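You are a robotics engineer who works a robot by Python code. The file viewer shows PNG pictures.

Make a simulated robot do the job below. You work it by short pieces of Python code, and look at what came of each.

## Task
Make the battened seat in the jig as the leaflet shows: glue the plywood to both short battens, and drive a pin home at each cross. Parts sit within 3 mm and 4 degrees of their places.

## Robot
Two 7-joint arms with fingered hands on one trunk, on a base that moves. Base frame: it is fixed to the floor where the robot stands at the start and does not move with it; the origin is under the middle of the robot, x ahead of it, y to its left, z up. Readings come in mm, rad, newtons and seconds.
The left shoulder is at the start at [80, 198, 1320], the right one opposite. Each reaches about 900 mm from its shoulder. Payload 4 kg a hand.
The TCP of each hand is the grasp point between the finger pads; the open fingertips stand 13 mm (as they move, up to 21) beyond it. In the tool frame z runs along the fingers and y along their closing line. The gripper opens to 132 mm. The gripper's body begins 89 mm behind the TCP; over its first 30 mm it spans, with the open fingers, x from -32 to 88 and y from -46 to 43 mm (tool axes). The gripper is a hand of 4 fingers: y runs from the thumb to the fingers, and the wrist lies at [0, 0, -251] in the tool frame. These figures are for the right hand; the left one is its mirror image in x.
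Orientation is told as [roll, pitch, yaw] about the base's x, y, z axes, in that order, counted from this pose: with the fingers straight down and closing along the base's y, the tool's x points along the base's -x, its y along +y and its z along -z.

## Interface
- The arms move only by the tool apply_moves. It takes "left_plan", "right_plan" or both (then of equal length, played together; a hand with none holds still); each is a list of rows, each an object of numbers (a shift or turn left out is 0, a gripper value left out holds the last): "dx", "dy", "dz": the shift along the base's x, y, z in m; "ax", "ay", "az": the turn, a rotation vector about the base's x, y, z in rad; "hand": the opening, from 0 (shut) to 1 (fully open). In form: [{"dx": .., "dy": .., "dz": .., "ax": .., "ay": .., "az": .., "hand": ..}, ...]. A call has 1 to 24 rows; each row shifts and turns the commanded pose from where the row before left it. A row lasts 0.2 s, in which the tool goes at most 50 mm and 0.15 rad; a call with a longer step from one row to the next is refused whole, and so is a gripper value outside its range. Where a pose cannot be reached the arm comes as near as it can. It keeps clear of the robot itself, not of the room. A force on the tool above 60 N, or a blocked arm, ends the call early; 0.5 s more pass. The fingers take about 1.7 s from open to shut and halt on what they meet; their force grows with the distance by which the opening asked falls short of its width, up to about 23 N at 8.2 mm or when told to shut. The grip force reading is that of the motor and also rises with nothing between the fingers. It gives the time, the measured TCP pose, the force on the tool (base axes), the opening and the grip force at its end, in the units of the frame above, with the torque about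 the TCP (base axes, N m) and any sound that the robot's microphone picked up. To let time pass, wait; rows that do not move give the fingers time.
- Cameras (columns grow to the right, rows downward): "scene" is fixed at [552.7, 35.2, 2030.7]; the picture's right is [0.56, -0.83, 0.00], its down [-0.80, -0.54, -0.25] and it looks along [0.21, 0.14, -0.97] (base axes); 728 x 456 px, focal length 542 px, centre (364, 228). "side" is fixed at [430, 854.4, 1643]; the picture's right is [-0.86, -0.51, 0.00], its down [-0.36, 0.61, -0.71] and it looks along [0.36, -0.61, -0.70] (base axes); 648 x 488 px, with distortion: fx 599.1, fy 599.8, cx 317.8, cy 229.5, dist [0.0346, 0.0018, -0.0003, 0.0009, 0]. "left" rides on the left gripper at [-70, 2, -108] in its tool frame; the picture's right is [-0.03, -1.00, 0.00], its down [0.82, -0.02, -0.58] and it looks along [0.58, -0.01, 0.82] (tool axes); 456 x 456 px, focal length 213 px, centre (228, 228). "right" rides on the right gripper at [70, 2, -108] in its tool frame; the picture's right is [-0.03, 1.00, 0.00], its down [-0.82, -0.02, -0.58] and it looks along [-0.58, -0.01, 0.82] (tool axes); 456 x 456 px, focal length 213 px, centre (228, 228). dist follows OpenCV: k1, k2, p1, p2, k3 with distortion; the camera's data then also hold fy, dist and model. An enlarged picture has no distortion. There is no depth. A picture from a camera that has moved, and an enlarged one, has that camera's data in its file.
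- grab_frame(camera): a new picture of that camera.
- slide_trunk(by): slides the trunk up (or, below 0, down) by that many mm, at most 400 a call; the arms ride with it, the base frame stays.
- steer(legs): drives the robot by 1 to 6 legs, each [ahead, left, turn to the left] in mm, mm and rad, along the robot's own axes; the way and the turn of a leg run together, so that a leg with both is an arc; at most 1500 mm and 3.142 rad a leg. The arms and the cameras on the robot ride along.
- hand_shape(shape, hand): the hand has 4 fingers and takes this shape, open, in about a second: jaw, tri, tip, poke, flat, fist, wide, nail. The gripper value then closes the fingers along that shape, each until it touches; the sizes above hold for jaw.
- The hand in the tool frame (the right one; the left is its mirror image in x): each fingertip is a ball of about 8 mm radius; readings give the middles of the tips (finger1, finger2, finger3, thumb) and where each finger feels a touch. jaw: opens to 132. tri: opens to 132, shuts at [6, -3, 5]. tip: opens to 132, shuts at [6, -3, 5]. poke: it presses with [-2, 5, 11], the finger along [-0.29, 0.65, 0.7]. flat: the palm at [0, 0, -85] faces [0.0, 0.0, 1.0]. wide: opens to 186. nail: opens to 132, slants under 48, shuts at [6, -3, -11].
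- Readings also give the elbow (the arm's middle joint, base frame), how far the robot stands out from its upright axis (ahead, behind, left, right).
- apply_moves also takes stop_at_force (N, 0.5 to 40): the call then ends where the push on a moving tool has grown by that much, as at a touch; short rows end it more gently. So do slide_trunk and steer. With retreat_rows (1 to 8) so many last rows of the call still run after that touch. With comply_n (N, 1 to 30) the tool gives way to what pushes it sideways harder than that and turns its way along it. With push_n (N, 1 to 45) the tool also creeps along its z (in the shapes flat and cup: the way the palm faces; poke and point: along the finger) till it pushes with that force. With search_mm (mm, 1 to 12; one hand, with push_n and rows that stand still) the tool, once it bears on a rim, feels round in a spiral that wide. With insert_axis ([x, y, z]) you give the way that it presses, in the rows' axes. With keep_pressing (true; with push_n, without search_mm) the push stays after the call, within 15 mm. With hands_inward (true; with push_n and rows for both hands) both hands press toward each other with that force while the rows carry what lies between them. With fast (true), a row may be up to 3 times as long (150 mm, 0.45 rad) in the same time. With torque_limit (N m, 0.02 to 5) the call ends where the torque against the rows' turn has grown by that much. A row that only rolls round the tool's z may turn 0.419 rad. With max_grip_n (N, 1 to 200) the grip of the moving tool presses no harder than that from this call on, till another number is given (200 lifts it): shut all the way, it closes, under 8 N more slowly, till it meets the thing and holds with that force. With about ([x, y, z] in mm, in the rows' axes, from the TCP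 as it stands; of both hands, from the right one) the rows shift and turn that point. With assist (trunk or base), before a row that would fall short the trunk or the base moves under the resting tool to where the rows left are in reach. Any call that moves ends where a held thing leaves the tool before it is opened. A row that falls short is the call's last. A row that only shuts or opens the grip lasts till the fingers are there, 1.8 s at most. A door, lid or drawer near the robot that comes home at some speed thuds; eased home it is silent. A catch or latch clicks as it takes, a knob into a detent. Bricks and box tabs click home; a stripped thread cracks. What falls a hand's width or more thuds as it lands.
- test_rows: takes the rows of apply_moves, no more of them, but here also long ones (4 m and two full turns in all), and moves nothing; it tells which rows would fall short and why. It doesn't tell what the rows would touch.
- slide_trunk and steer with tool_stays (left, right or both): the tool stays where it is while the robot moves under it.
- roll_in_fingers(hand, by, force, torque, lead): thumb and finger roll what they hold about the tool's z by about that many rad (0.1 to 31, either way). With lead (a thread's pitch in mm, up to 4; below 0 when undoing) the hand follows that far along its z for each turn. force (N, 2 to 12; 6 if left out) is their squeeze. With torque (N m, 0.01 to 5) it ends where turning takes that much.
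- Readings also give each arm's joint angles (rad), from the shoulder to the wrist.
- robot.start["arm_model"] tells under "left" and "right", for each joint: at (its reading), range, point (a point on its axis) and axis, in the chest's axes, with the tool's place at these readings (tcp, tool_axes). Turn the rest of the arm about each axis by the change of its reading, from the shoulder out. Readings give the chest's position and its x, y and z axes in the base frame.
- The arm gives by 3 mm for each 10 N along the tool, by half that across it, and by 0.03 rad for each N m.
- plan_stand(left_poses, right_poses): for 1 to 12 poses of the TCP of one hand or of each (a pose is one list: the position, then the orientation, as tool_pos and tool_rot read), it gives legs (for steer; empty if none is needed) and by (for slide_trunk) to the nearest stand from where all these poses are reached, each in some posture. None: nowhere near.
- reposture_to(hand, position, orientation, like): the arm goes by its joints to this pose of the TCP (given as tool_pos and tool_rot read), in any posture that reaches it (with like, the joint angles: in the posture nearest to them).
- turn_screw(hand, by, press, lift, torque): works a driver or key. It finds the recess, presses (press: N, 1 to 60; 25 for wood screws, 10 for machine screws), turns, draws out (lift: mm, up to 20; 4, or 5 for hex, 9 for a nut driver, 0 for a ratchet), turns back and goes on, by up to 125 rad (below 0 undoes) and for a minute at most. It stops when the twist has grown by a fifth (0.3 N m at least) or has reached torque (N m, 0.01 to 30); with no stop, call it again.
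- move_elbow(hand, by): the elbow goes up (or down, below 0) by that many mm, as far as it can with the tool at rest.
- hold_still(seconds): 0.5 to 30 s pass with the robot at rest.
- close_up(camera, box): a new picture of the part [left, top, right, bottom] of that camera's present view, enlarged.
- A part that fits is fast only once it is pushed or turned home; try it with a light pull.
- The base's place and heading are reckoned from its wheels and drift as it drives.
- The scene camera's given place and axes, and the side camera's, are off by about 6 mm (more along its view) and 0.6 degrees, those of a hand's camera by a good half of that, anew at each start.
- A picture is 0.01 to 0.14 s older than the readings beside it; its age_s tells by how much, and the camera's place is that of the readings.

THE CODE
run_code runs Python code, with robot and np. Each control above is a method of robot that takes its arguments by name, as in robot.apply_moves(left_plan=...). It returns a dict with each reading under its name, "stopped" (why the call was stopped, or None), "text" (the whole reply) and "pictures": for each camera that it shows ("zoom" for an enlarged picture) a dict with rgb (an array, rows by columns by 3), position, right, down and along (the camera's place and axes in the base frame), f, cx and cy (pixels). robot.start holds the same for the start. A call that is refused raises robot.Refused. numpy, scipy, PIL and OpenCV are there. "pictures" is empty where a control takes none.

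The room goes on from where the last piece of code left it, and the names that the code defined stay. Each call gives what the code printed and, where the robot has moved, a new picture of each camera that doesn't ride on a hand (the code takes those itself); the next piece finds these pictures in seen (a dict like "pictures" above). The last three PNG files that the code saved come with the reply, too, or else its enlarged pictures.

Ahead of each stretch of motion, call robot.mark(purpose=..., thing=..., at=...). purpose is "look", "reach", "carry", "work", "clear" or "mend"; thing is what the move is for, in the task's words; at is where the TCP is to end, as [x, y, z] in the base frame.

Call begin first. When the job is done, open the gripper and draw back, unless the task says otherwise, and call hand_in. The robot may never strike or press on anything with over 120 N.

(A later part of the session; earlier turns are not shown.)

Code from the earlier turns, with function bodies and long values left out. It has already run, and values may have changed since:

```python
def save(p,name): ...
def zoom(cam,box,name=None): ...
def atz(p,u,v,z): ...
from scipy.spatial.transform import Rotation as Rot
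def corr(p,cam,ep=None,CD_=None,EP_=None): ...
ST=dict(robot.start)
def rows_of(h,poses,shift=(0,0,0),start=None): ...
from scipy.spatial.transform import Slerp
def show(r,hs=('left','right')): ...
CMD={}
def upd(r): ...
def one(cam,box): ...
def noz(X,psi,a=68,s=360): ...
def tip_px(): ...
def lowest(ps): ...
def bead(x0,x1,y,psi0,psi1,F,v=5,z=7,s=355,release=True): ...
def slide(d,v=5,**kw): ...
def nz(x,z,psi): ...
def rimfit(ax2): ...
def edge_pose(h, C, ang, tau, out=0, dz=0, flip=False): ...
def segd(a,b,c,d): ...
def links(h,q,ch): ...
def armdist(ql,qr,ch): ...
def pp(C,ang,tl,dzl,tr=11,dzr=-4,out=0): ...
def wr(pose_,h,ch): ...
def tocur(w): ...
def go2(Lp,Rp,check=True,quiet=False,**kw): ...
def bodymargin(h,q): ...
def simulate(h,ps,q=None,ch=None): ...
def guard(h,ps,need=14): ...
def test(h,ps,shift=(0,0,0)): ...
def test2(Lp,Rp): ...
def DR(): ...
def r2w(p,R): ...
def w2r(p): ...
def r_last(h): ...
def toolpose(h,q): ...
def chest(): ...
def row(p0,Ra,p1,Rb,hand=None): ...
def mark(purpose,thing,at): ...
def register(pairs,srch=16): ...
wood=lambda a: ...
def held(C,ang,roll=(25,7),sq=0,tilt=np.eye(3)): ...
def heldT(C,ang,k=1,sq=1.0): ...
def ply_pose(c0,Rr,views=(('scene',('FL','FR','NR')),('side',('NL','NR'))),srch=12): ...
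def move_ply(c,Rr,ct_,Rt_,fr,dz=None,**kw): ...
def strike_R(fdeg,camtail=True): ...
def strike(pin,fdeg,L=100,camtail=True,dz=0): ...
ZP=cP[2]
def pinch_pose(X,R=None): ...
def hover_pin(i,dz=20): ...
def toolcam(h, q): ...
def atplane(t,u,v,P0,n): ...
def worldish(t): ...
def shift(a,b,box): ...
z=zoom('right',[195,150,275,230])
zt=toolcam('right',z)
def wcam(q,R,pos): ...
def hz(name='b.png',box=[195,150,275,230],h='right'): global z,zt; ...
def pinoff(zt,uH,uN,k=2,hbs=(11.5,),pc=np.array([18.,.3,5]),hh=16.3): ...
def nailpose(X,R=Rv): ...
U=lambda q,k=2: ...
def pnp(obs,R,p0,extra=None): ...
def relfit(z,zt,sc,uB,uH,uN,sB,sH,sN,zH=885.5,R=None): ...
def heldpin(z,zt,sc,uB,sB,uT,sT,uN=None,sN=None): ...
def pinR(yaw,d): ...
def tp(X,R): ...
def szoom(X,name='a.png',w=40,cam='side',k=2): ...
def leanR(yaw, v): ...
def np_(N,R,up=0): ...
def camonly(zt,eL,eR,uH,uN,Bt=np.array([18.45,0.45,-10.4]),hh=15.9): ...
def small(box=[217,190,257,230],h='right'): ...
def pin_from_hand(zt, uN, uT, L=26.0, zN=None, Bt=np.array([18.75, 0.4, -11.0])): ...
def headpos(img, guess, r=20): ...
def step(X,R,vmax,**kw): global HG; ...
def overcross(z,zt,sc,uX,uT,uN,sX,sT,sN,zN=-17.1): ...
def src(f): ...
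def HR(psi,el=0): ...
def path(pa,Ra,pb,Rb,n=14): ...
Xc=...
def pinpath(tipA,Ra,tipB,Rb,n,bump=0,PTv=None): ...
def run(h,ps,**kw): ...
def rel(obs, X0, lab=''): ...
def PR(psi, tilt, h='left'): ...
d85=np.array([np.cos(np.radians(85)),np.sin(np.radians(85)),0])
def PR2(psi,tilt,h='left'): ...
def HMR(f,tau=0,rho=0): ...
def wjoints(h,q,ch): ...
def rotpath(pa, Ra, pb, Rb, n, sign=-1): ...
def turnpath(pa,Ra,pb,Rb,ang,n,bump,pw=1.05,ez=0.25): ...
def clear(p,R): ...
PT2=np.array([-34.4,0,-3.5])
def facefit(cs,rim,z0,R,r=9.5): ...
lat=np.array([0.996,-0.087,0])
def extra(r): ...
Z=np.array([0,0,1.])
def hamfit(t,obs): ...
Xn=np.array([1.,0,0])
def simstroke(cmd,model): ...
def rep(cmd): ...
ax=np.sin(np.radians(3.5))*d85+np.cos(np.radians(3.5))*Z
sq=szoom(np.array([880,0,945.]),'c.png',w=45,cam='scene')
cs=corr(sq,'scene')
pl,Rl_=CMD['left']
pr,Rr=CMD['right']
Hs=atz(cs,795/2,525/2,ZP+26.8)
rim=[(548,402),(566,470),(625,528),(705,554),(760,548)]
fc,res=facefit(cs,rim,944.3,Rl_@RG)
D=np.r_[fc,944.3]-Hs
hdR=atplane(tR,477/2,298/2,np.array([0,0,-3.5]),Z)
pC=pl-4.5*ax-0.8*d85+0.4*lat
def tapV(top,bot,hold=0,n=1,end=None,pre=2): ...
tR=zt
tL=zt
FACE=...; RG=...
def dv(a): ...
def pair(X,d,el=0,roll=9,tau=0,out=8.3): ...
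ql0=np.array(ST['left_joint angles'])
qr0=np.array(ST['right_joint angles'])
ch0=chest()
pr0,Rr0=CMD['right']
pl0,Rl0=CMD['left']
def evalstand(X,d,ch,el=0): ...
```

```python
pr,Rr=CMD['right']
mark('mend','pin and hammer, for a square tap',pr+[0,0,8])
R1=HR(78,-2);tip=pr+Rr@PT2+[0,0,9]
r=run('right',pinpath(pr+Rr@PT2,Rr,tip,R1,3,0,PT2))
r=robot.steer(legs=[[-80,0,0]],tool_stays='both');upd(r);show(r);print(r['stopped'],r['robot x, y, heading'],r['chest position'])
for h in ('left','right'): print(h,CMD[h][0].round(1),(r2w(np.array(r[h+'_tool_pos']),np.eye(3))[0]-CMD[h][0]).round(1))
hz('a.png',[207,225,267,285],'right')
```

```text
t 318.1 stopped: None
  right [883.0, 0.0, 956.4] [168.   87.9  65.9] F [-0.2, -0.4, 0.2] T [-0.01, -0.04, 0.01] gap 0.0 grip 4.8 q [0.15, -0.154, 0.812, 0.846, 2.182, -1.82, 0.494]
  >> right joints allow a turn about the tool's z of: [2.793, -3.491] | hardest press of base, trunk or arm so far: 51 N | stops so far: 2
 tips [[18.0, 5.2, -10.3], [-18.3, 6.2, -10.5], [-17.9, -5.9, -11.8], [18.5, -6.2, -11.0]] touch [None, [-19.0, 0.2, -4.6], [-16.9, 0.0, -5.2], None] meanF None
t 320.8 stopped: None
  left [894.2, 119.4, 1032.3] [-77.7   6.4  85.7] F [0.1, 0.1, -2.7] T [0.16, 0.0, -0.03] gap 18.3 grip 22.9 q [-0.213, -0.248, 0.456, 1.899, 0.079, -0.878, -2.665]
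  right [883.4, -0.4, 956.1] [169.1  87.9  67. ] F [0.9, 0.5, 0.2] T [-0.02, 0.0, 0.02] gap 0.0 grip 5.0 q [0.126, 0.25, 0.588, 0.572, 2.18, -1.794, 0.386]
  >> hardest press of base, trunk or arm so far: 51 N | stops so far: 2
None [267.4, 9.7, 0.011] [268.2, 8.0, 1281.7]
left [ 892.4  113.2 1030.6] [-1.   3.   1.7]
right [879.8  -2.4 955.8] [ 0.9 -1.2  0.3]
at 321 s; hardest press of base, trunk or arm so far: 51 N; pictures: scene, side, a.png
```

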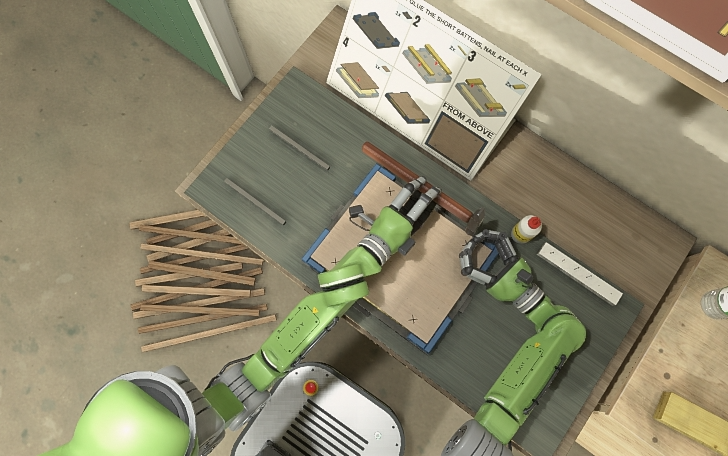

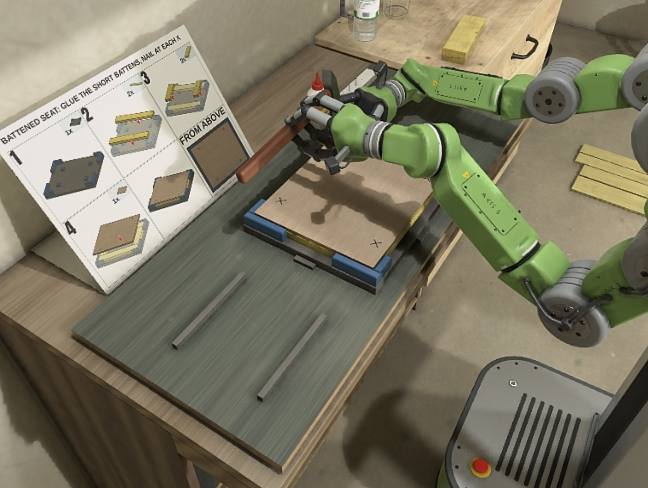

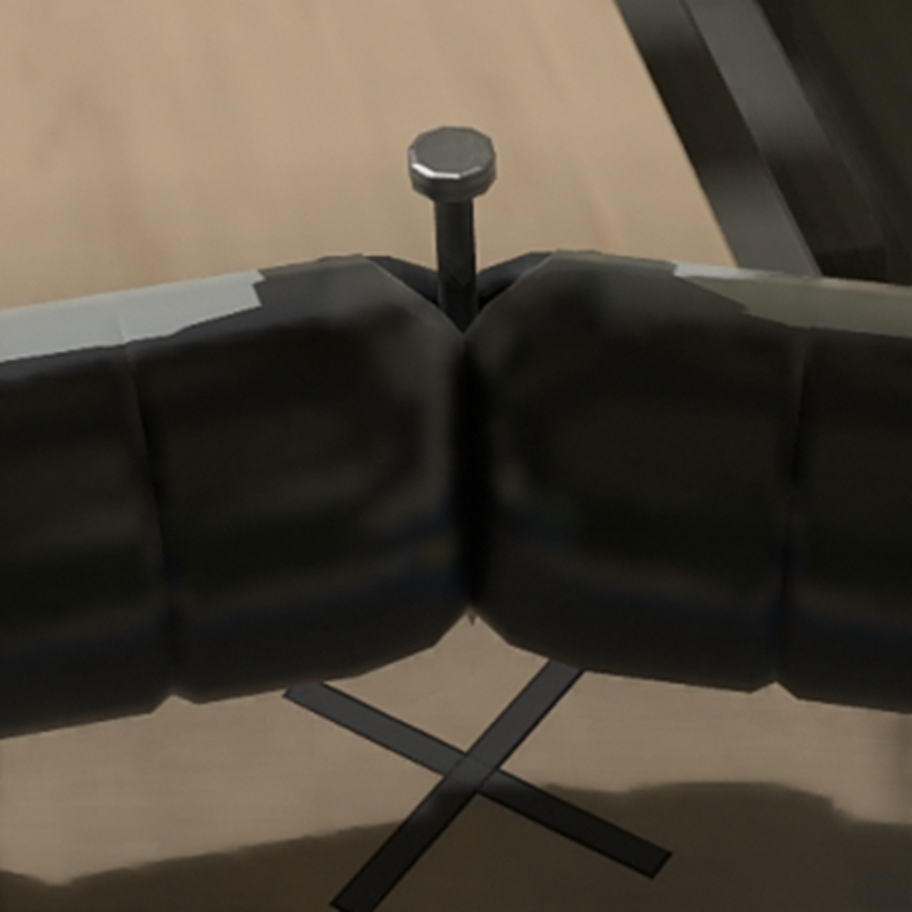

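```python
pr,Rr=CMD['right'];pl,Rl_=CMD['left']
D_=42;dd=dv(D_)
tip0=pr+Rr@PT2;R1=HR(D_,0.5);tip1=tip0+[0,0,-5]
n=10
Rp=pinpath(tip0,Rr,tip1,R1,n-2,0,PT2);Rp+=[Rp[-1]]*2
RT=HMR(D_-90,1.0,9)
offL=np.array([2.0,3.0,0.8])
F1=Xc['FR']+[0,0,26.2+4.5+7]+22*dd-offL
F0=pl+Rl_@FACE;sl=Slerp([0,1],Rot.from_matrix([Rl_,RT]));Lp=[]
for k in range(1,n+1):
    t=k/n;u=min(1,t*1.2);u=0.5*u+0.5*u*u*(3-2*u);w=np.clip((t-0.35)/0.65,0,1);w=w*w*(3-2*w)
    F=np.r_[F0[:2]+(F1-F0)[:2]*min(1,t*2.2),F0[2]+(F1[2]-F0[2])*w];R=sl(u).as_matrix();Lp.append((F-R@FACE,R))
for h,ps in (('left',Lp),('right',Rp)):
    Q,E,M=simulate(h,ps);print(h,Q[-1].round(2),round(max(E),1),np.round(M))
print(clear(*Lp[-1]))
mark('carry','hammer to the pin at the far right cross',Lp[-1][0])
r=go2(Lp+[Lp[-1]],Rp+[Rp[-1]])
hz('a.png',[187,185,287,285],'right');zh=z;tR=zt
hz('b.png',[138,270,258,360],'left');zl=z;tL=zt
sq=szoom(np.array([885,0,945.]),'c.png',w=45,cam='scene')
```

```text
left [-0.77  0.08  0.29  1.52 -0.8  -1.87 -1.28] 0.0 [ 73.  72.  74.  80.  88.  96. 105. 112. 113. 113.]
right [-0.05 -0.39  0.88  1.05  1.79 -0.78  0.18] 0.0 [147. 131. 113.  96.  82.  71.  61.  55.  55.  55.]
{'knO': 34.4, 'knI': 35.4, 'dkO': 39.6, 'body': 45.7, 'body2': 54.0, 'box': 80.0, 'cam': 77.9, 'wrist': 63.4, 'tail': 66.0}
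t 323.1 stopped: None
  left [823.4, 93.8, 994.2] [-80.6   0.9 132. ] F [-0.5, -0.2, -3.1] T [0.14, 0.14, 0.01] gap 18.3 grip 23.1 q [-0.766, 0.058, 0.311, 1.538, -0.789, -1.881, -1.295]
  right [885.3, -0.1, 951.1] [ 50.4  89.2 -87.5] F [0.4, -0.3, 0.5] T [0.04, 0.03, 0.01] gap 0.0 grip 5.3 q [-0.052, -0.386, 0.871, 1.072, 1.78, -0.785, 0.18]
  >> left joints allow a turn about the tool's z of: [1.745, -4.189] | right joints allow a turn about the tool's z of: [3.316, -3.316] | hardest press of base, trunk or arm so far: 51 N | stops so far: 2
   left read-cmd [-1.5  1.8  2.3] meanF None touch [[-18.2, 12.5, 4.8], [18.7, 12.5, 4.3], [17.7, -10.4, 4.5], [-18.0, -11.7, 4.7]]
   right read-cmd [ 0.5 -1.2  0.4] meanF None touch [None, [-18.9, 0.1, -4.0], [-17.2, 0.1, -3.8], None]
at 323 s; hardest press of base, trunk or arm so far: 51 N; pictures: scene, side, a.png, b.png, c.png
```

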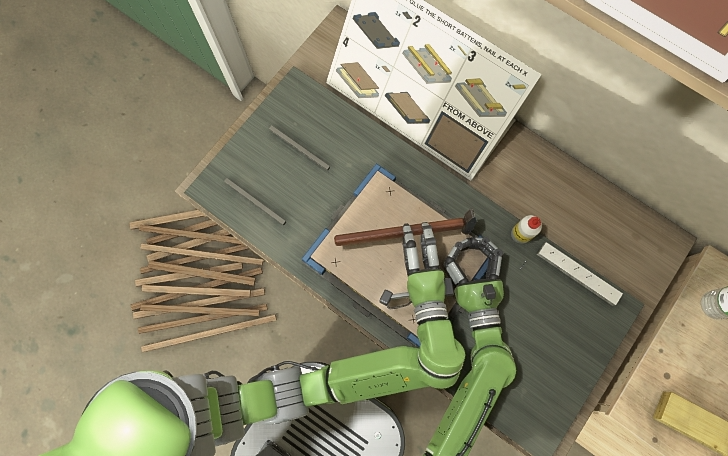

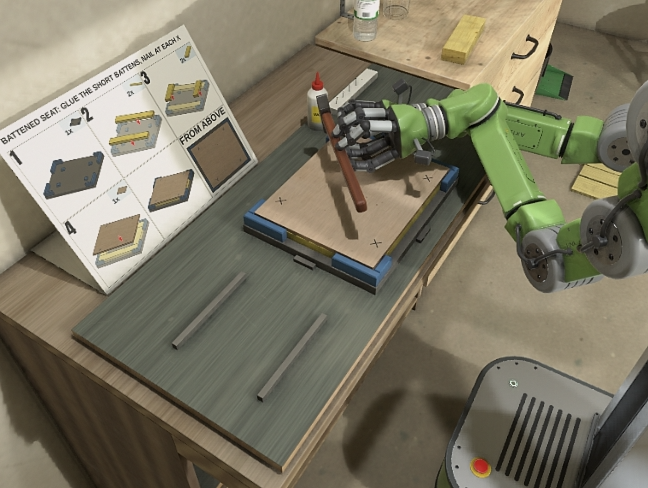

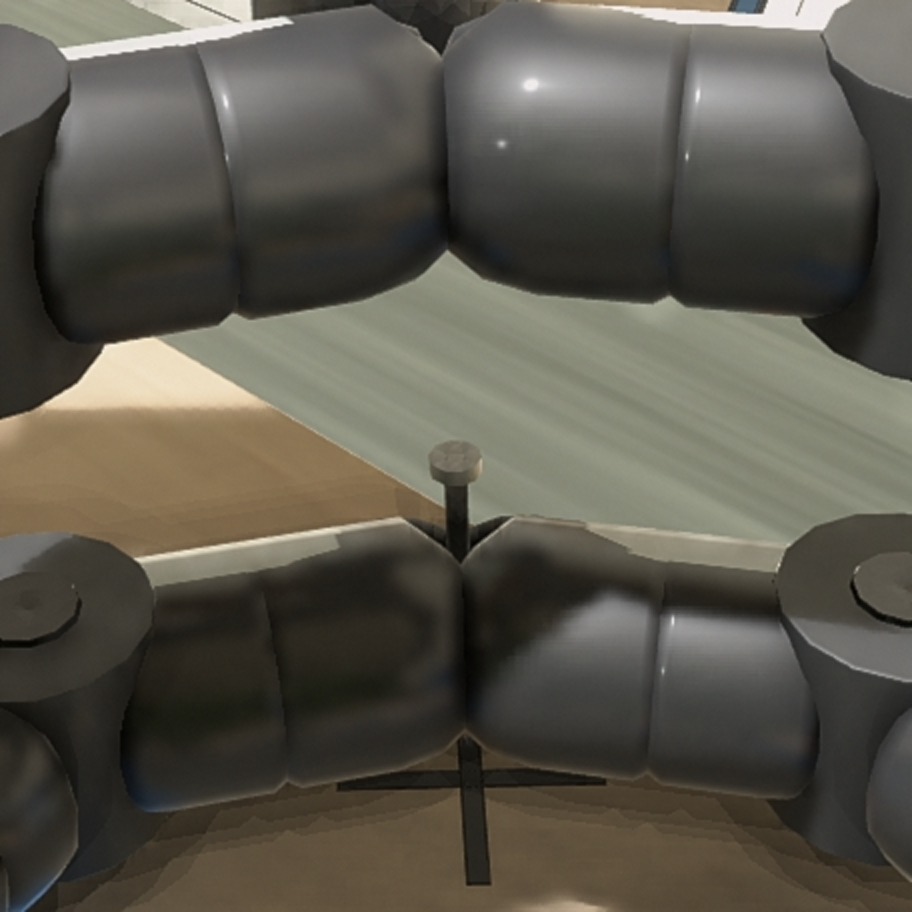

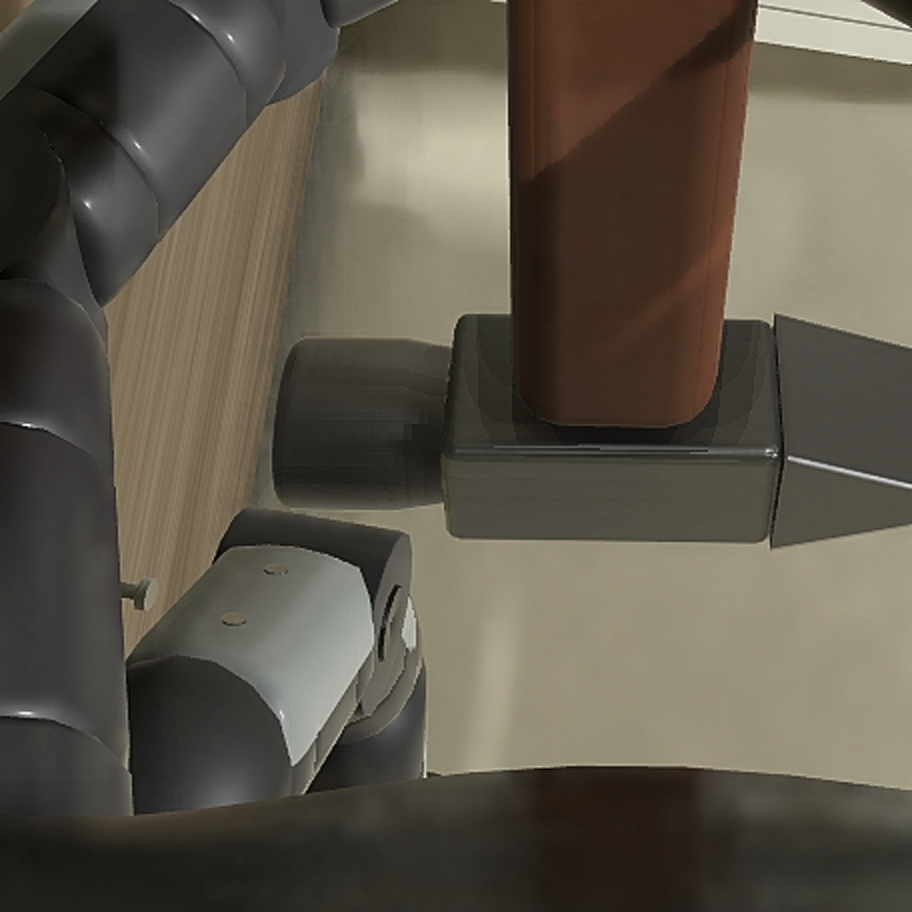

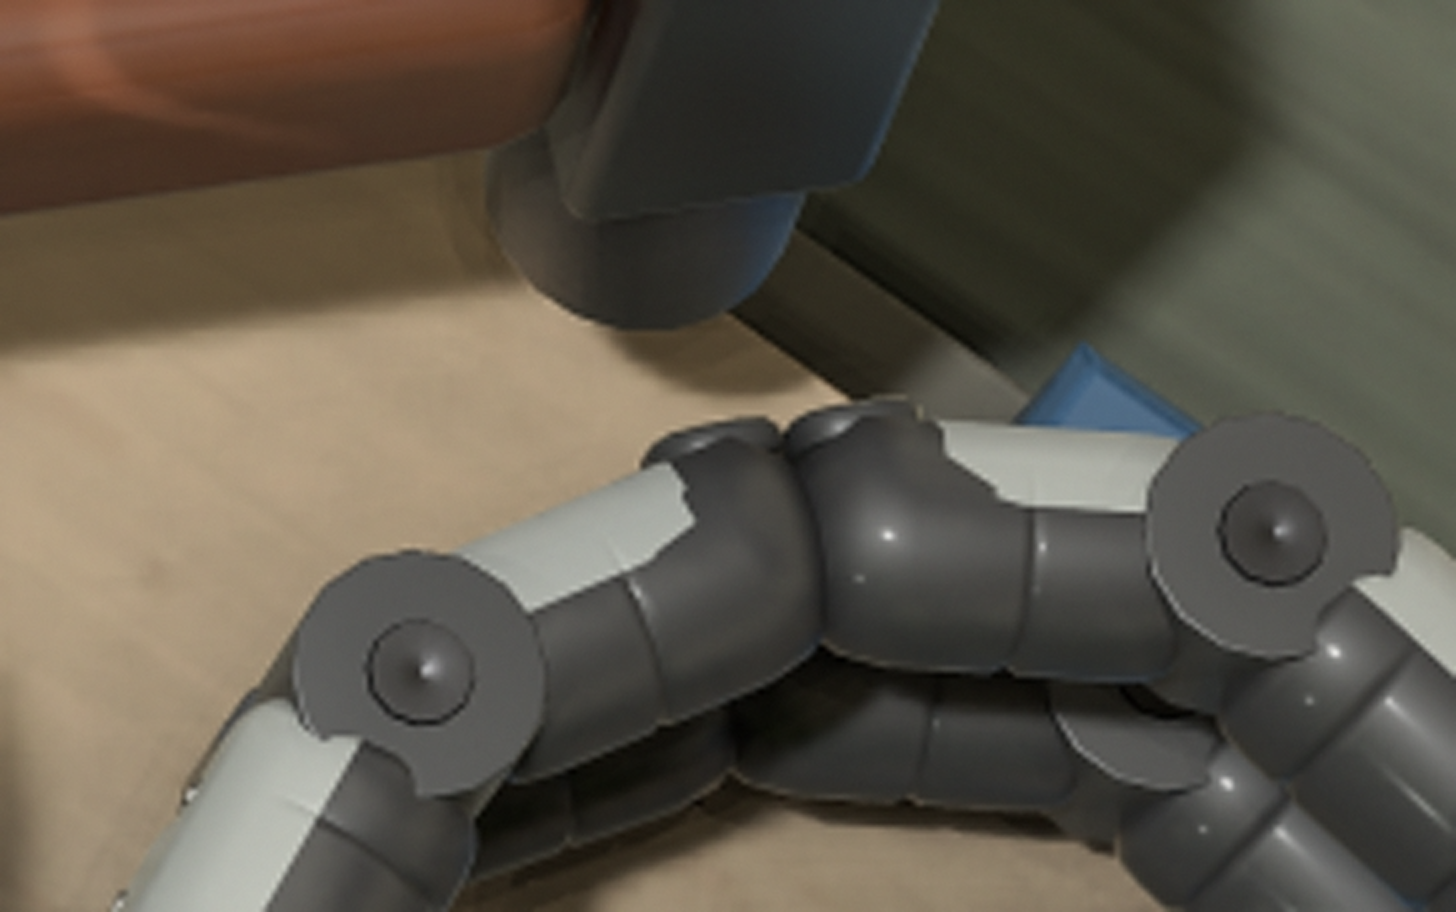

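```python
cs=corr(sq,'scene');pl,Rl_=CMD['left'];pr,Rr=CMD['right'];ff=dv(D_-90)
rim=[(487,205),(515,265),(570,313),(645,331),(720,318),(770,275)]
seam=atz(cs,783/2,428/2,ZP+4+34.4+20.5);print('seam-cross',seam-Xc['FR'],(seam-Xc['FR'])@dd,(seam-Xc['FR'])@ff)
for z0 in (950,953):
    fc,res=facefit(cs,rim,z0,Rl_@RG);D=np.r_[fc,z0]-Xc['FR'];print(z0,res.round(2),'face-cross out %.1f lat %.1f'%(D@dd,D@ff))
for xx in (106,108,110): 
    P=atplane(tL,152/2,595/2,np.array([xx,0,0]),Xn);W=Rl_@(FACE-P);print('face-head: out %.1f lat %.1f up %.1f'%(W@dd,W@ff,W[2]))
for xx in (108,):
    a=atplane(tL,290/2,338/2,np.array([xx,0,0]),Xn);b=atplane(tL,290/2,509/2,np.array([xx,0,0]),Xn);c=atplane(tL,274/2,430/2,np.array([xx-8,0,0]),Xn)
    print('axis z',((a+b)/2).round(1),'face y',c.round(1),FACE)
```

```text
seam-cross [-0.21422304  3.34138903 58.9       ] 2.0766269197354448 -2.6264791603907454
950 [ 0.27 -0.   -0.04 -0.19  0.1   0.23] face-cross out 23.0 lat -3.9
953 [ 0.25 -0.01 -0.04 -0.18  0.1   0.21] face-cross out 22.4 lat -4.6
face-head: out 24.3 lat 2.1 up 6.9
face-head: out 23.3 lat 0.0 up 7.6
face-head: out 22.4 lat -2.0 up 8.3
axis z [108.   43.1   6.2] face y [100.   42.8  -0.5] [108.21135409  43.00513027   6.04039909]
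at 323 s; hardest press of base, trunk or arm so far: 51 N; pictures: none, as the robot has not moved
```

```python
dR=np.array([0,0,-4.8])+0.2*ff
dL=-12.8*dd+2.3*ff+[0,0,-8.4]
mark('reach','hammer over the pin at the far right cross',pl+dL)
Lp=[(pl+dL*u,Rl_) for u in (0.3,0.6,0.85,1,1,1)];Rp=[(pr+dR*u,Rr) for u in (0.4,0.8,1,1,1,1)]
r=go2(Lp,Rp)
hz('a.png',[207,215,267,275],'right');zh=z;tR=zt
hz('b.png',[148,300,208,360],'left');zl=z;tL=zt
sq=szoom(np.array([885,0,945.]),'c.png',w=45,cam='scene')
```

```text
t 324.7 stopped: None
  left [816.5, 83.9, 986.2] [-80.9   1.  132. ] F [0.3, 0.0, -2.5] T [0.16, 0.12, 0.0] gap 18.4 grip 23.0 q [-0.798, 0.065, 0.295, 1.513, -0.789, -1.913, -1.241]
  right [887.5, 0.8, 946.6] [ 53.5  89.2 -84.5] F [0.2, 0.2, 2.7] T [0.01, -0.01, 0.0] gap 0.0 grip 5.5 q [-0.051, -0.374, 0.855, 1.066, 1.796, -0.789, 0.164]
  >> left joints allow a turn about the tool's z of: [1.745, -4.189] | right joints allow a turn about the tool's z of: [3.316, -3.316] | hardest press of base, trunk or arm so far: 51 N | stops so far: 2
   left read-cmd [-0.4  2.2  2.7] meanF [-0.16, 0.02, -2.75] touch [[-18.3, 12.2, 5.0], [19.6, 12.6, 4.3], [17.9, -11.4, 3.9], [-18.7, -12.0, 4.9]]
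   right read-cmd [ 2.6 -0.1  0.7] meanF [0.19, 0.17, 2.19] touch [None, [-19.0, -0.3, -3.8], [-17.7, 0.5, -3.6], None]
at 325 s; hardest press of base, trunk or arm so far: 51 N; pictures: scene, side, a.png, b.png, c.png
```

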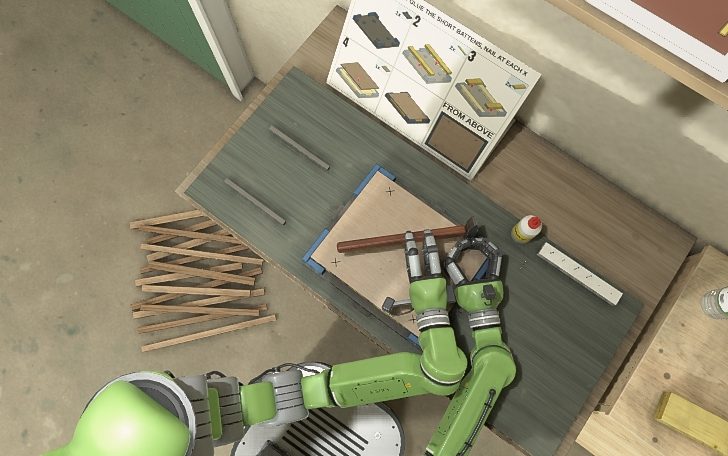

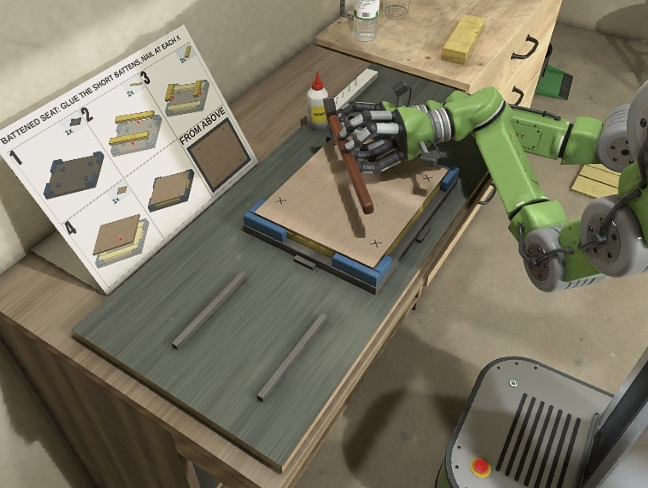

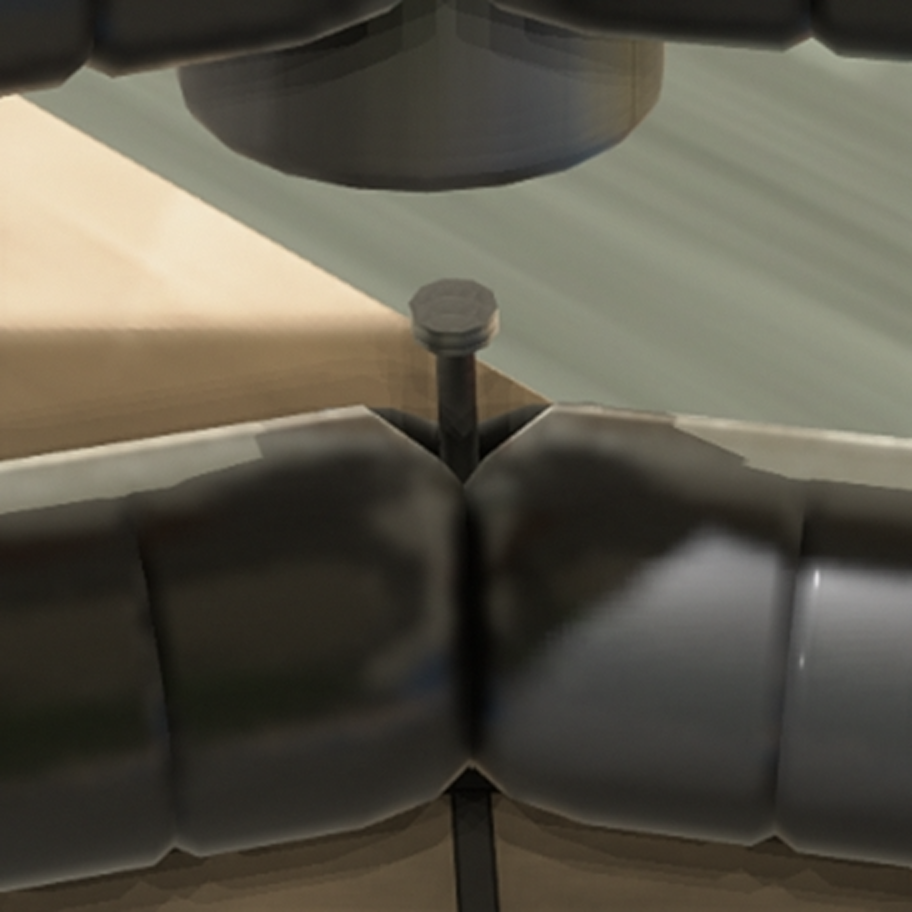

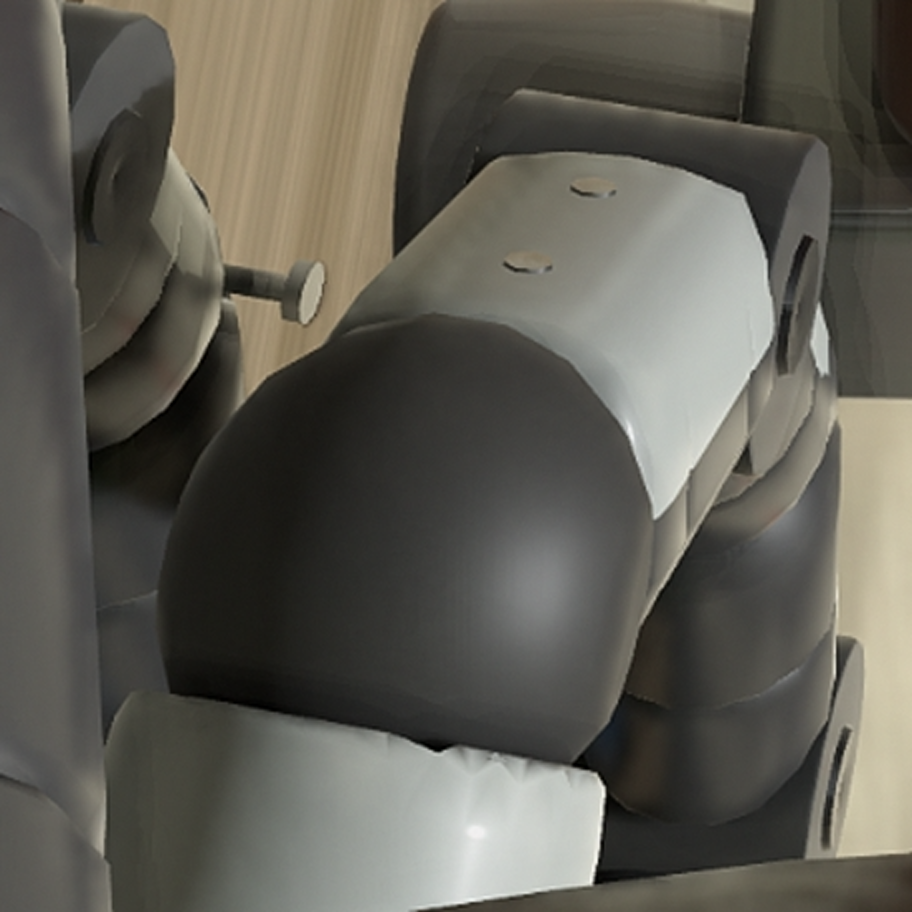

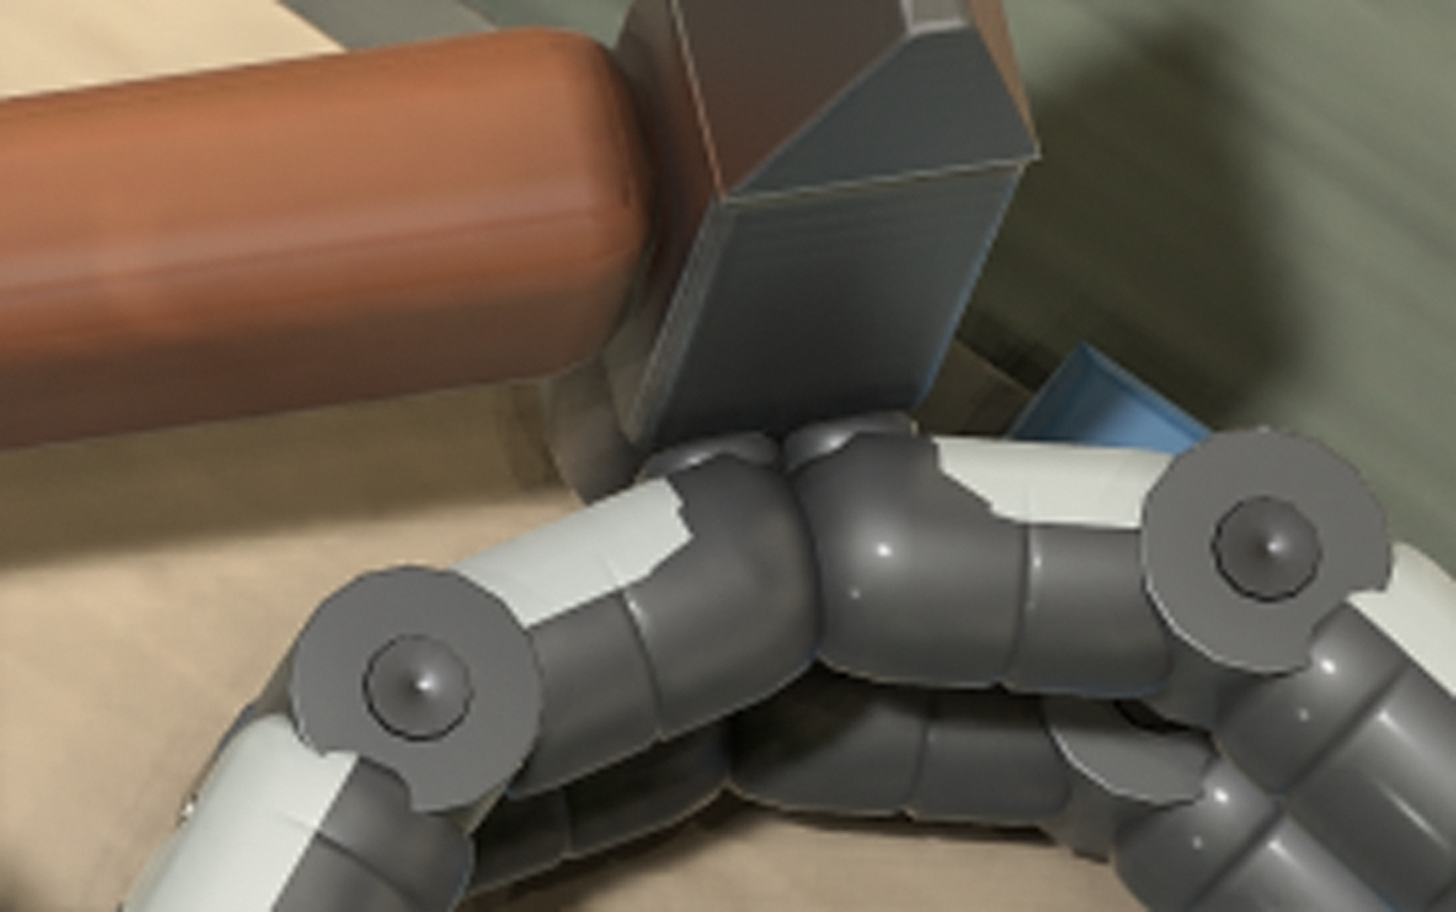

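```python
pl,Rl_=CMD['left'];pr,Rr=CMD['right']
for xx in (108.5,109.5,110.5): 
    P=atplane(tL,313/2,292/2,np.array([xx,0,0]),Xn);W=Rl_@(FACE-P);print('face-head: out %.1f lat %.1f up %.1f'%(W@dd,W@ff,W[2]))
hdR=atplane(tR,454/2,305/2,np.array([0,0,-3.5]),Z)
for zz in (-5,-4,-3):
    P=atplane(tR,425/2,191/2,np.array([0,0,zz]),Z);W=Rr@(P-hdR);print('rim: out %.1f up %.1f'%(W@dd,W[2]))
q=zoom('scene',[390,270,540,410]);save(U(q,2),'a.png')
q=zoom('side',[330,70,530,200]);save(U(q,2),'b.png')
ax=np.sin(np.radians(9))*dd+np.cos(np.radians(9))*Z
pC=pl-5*ax+1.4*ff-0.5*dd
t=robot.test_rows(left_plan=rows_of('left',[(pC+70*ax,Rl_),(pC,Rl_),(pC-25*ax,Rl_),(pC-50*ax,Rl_),(pC-80*ax,Rl_),(pC+70*ax,Rl_)]));print(t['text'])
```

```text
face-head: out 9.4 lat -0.4 up 3.8
face-head: out 8.8 lat -1.4 up 4.2
face-head: out 8.3 lat -2.4 up 4.5
rim: out -1.4 up 6.6
rim: out -0.4 up 5.9
rim: out 0.5 up 5.2
every row is in reach
left fingertips at the last pose, as now bent (base frame): [[814.0, 104.0, 1032.0], [837.0, 77.0, 1033.0], [841.0, 81.0, 1065.0], [817.0, 108.0, 1065.0]]
at 325 s; hardest press of base, trunk or arm so far: 51 N; pictures: scene, side, a.png, b.png
```

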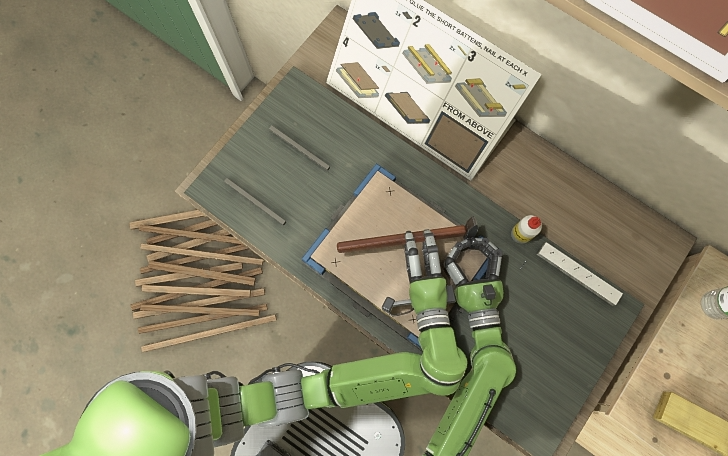

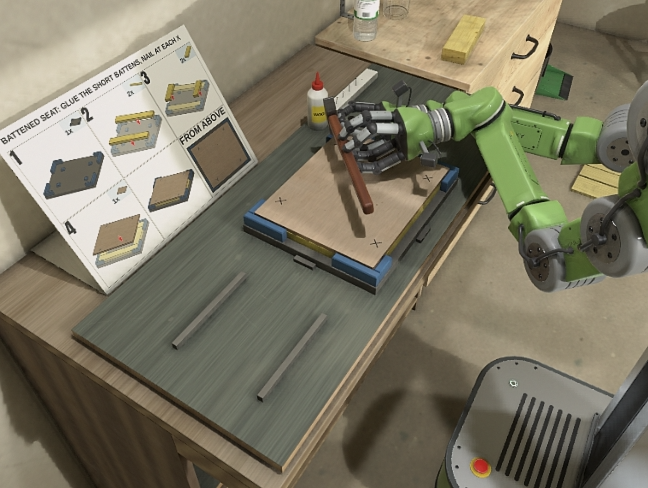

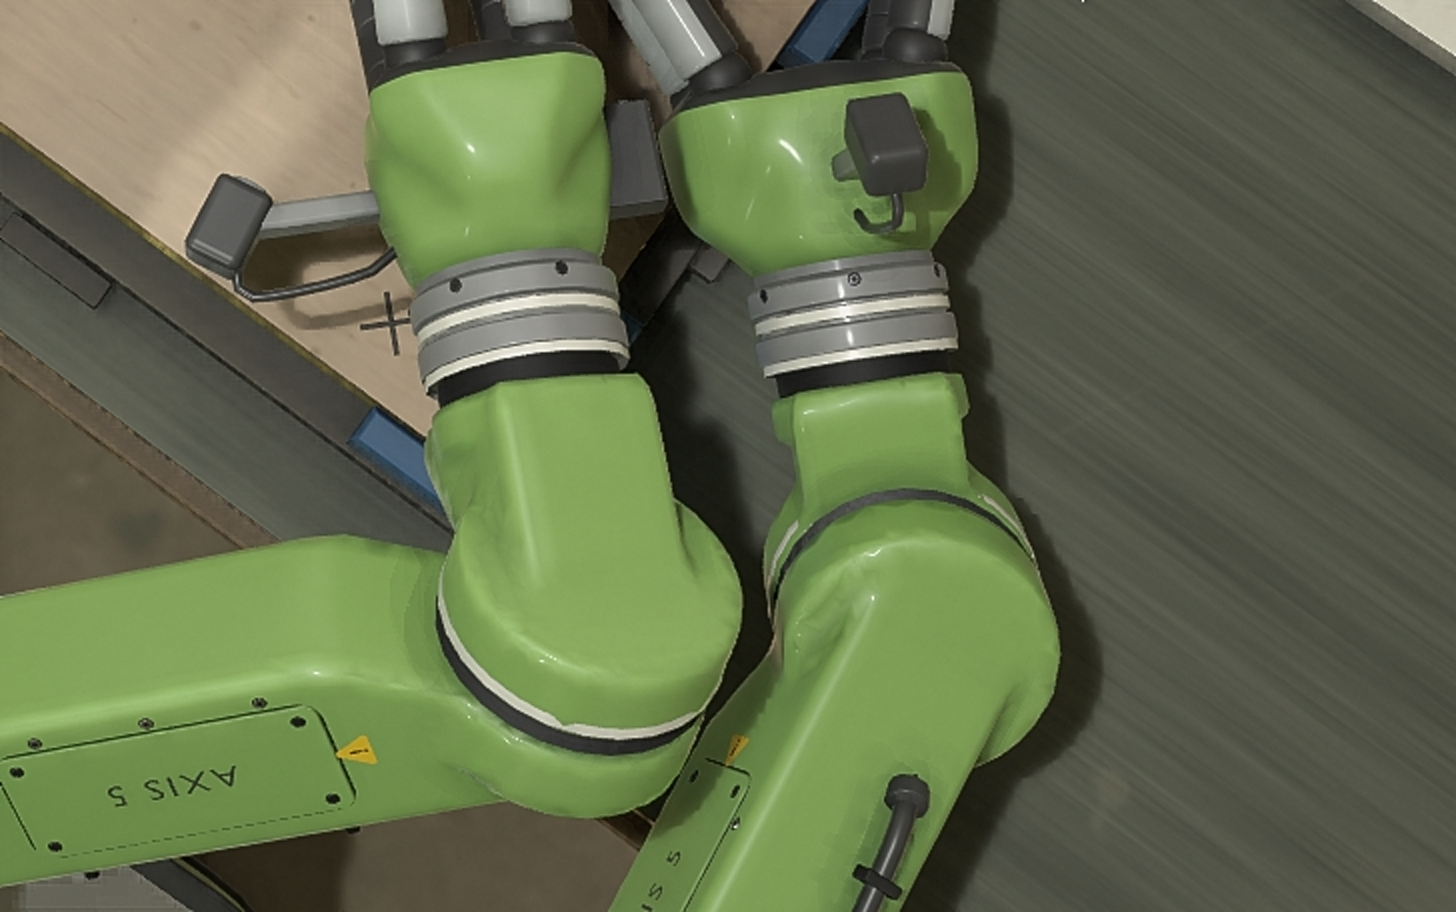

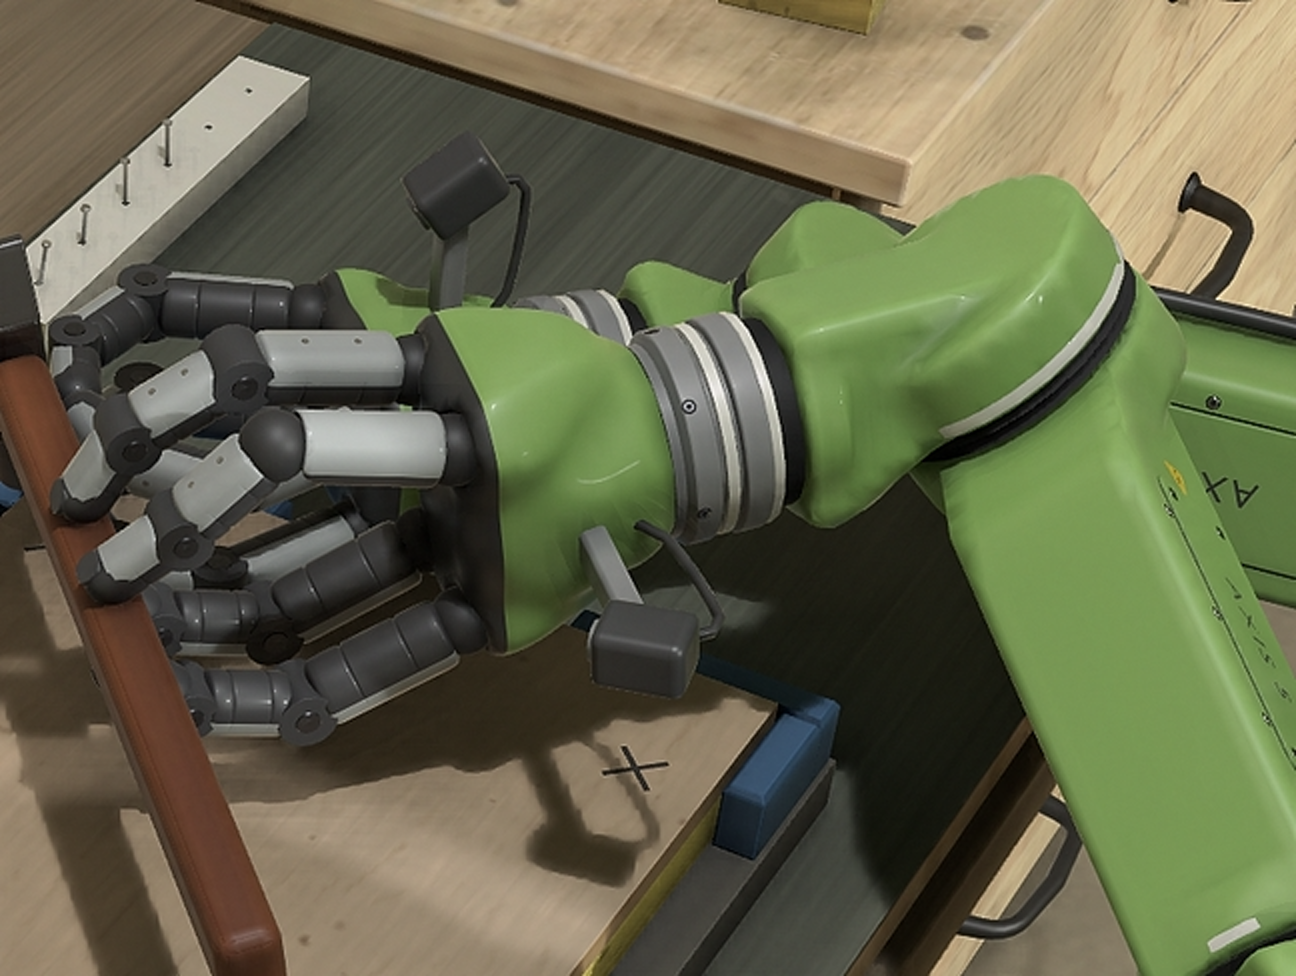

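```python
R2_=HR(51,0);dd2=dv(51)
tip=pr+Rr@PT2
Rp=pinpath(tip,Rr,tip,R2_,4,0,PT2)
RT=HMR(D_-90,1.2,10);F0=pl+Rl_@FACE;F1=F0+2.6*ff+0.5*dd+[0,0,-0.3]
sl=Slerp([0,1],Rot.from_matrix([Rl_,RT]))
Lp=[(F0+(F1-F0)*u-sl(u).as_matrix()@FACE,sl(u).as_matrix()) for u in (0.1,0.4,0.8,1)]
mark('mend','room between the wrists for the tap',Rp[-1][0])
r=go2(Lp+[Lp[-1]]*2,Rp+[Rp[-1]]*2)
hz('a.png',[207,215,267,275],'right');zh=z;tR=zt
hz('b.png',[148,300,208,360],'left');zl=z;tL=zt
q=zoom('scene',[390,200,560,410]);save(U(q,2),'c.png')
```

```text
t 326.0 stopped: None
  left [818.0, 83.0, 984.8] [-79.6   1.1 132.2] F [0.6, 0.4, -2.2] T [0.12, 0.15, -0.01] gap 18.7 grip 23.1 q [-0.794, 0.072, 0.3, 1.513, -0.763, -1.918, -1.248]
  right [883.6, -0.4, 946.2] [ 93.9  89.6 -35.1] F [-0.3, 0.3, 3.5] T [0.05, -0.02, 0.0] gap 0.0 grip 5.0 q [0.024, -0.264, 0.813, 0.983, 1.888, -1.063, 0.227]
  >> left joints allow a turn about the tool's z of: [1.745, -4.189] | right joints allow a turn about the tool's z of: [3.142, -3.316] | hardest press of base, trunk or arm so far: 51 N | stops so far: 2
   left read-cmd [-1.5  2.3  2. ] meanF [-0.2, 0.67, -2.37] touch [[-18.0, 11.8, 4.3], [18.4, 12.9, 3.4], [17.3, -10.7, 4.0], [-18.2, -12.2, 5.0]]
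   right read-cmd [-0.7 -1.5  0.3] meanF [0.14, -0.09, 3.36] touch [None, [-19.6, -0.4, -3.8], [-18.9, 0.6, -4.5], None]
at 326 s; hardest press of base, trunk or arm so far: 51 N; pictures: scene, side, a.png, b.png, c.png
```

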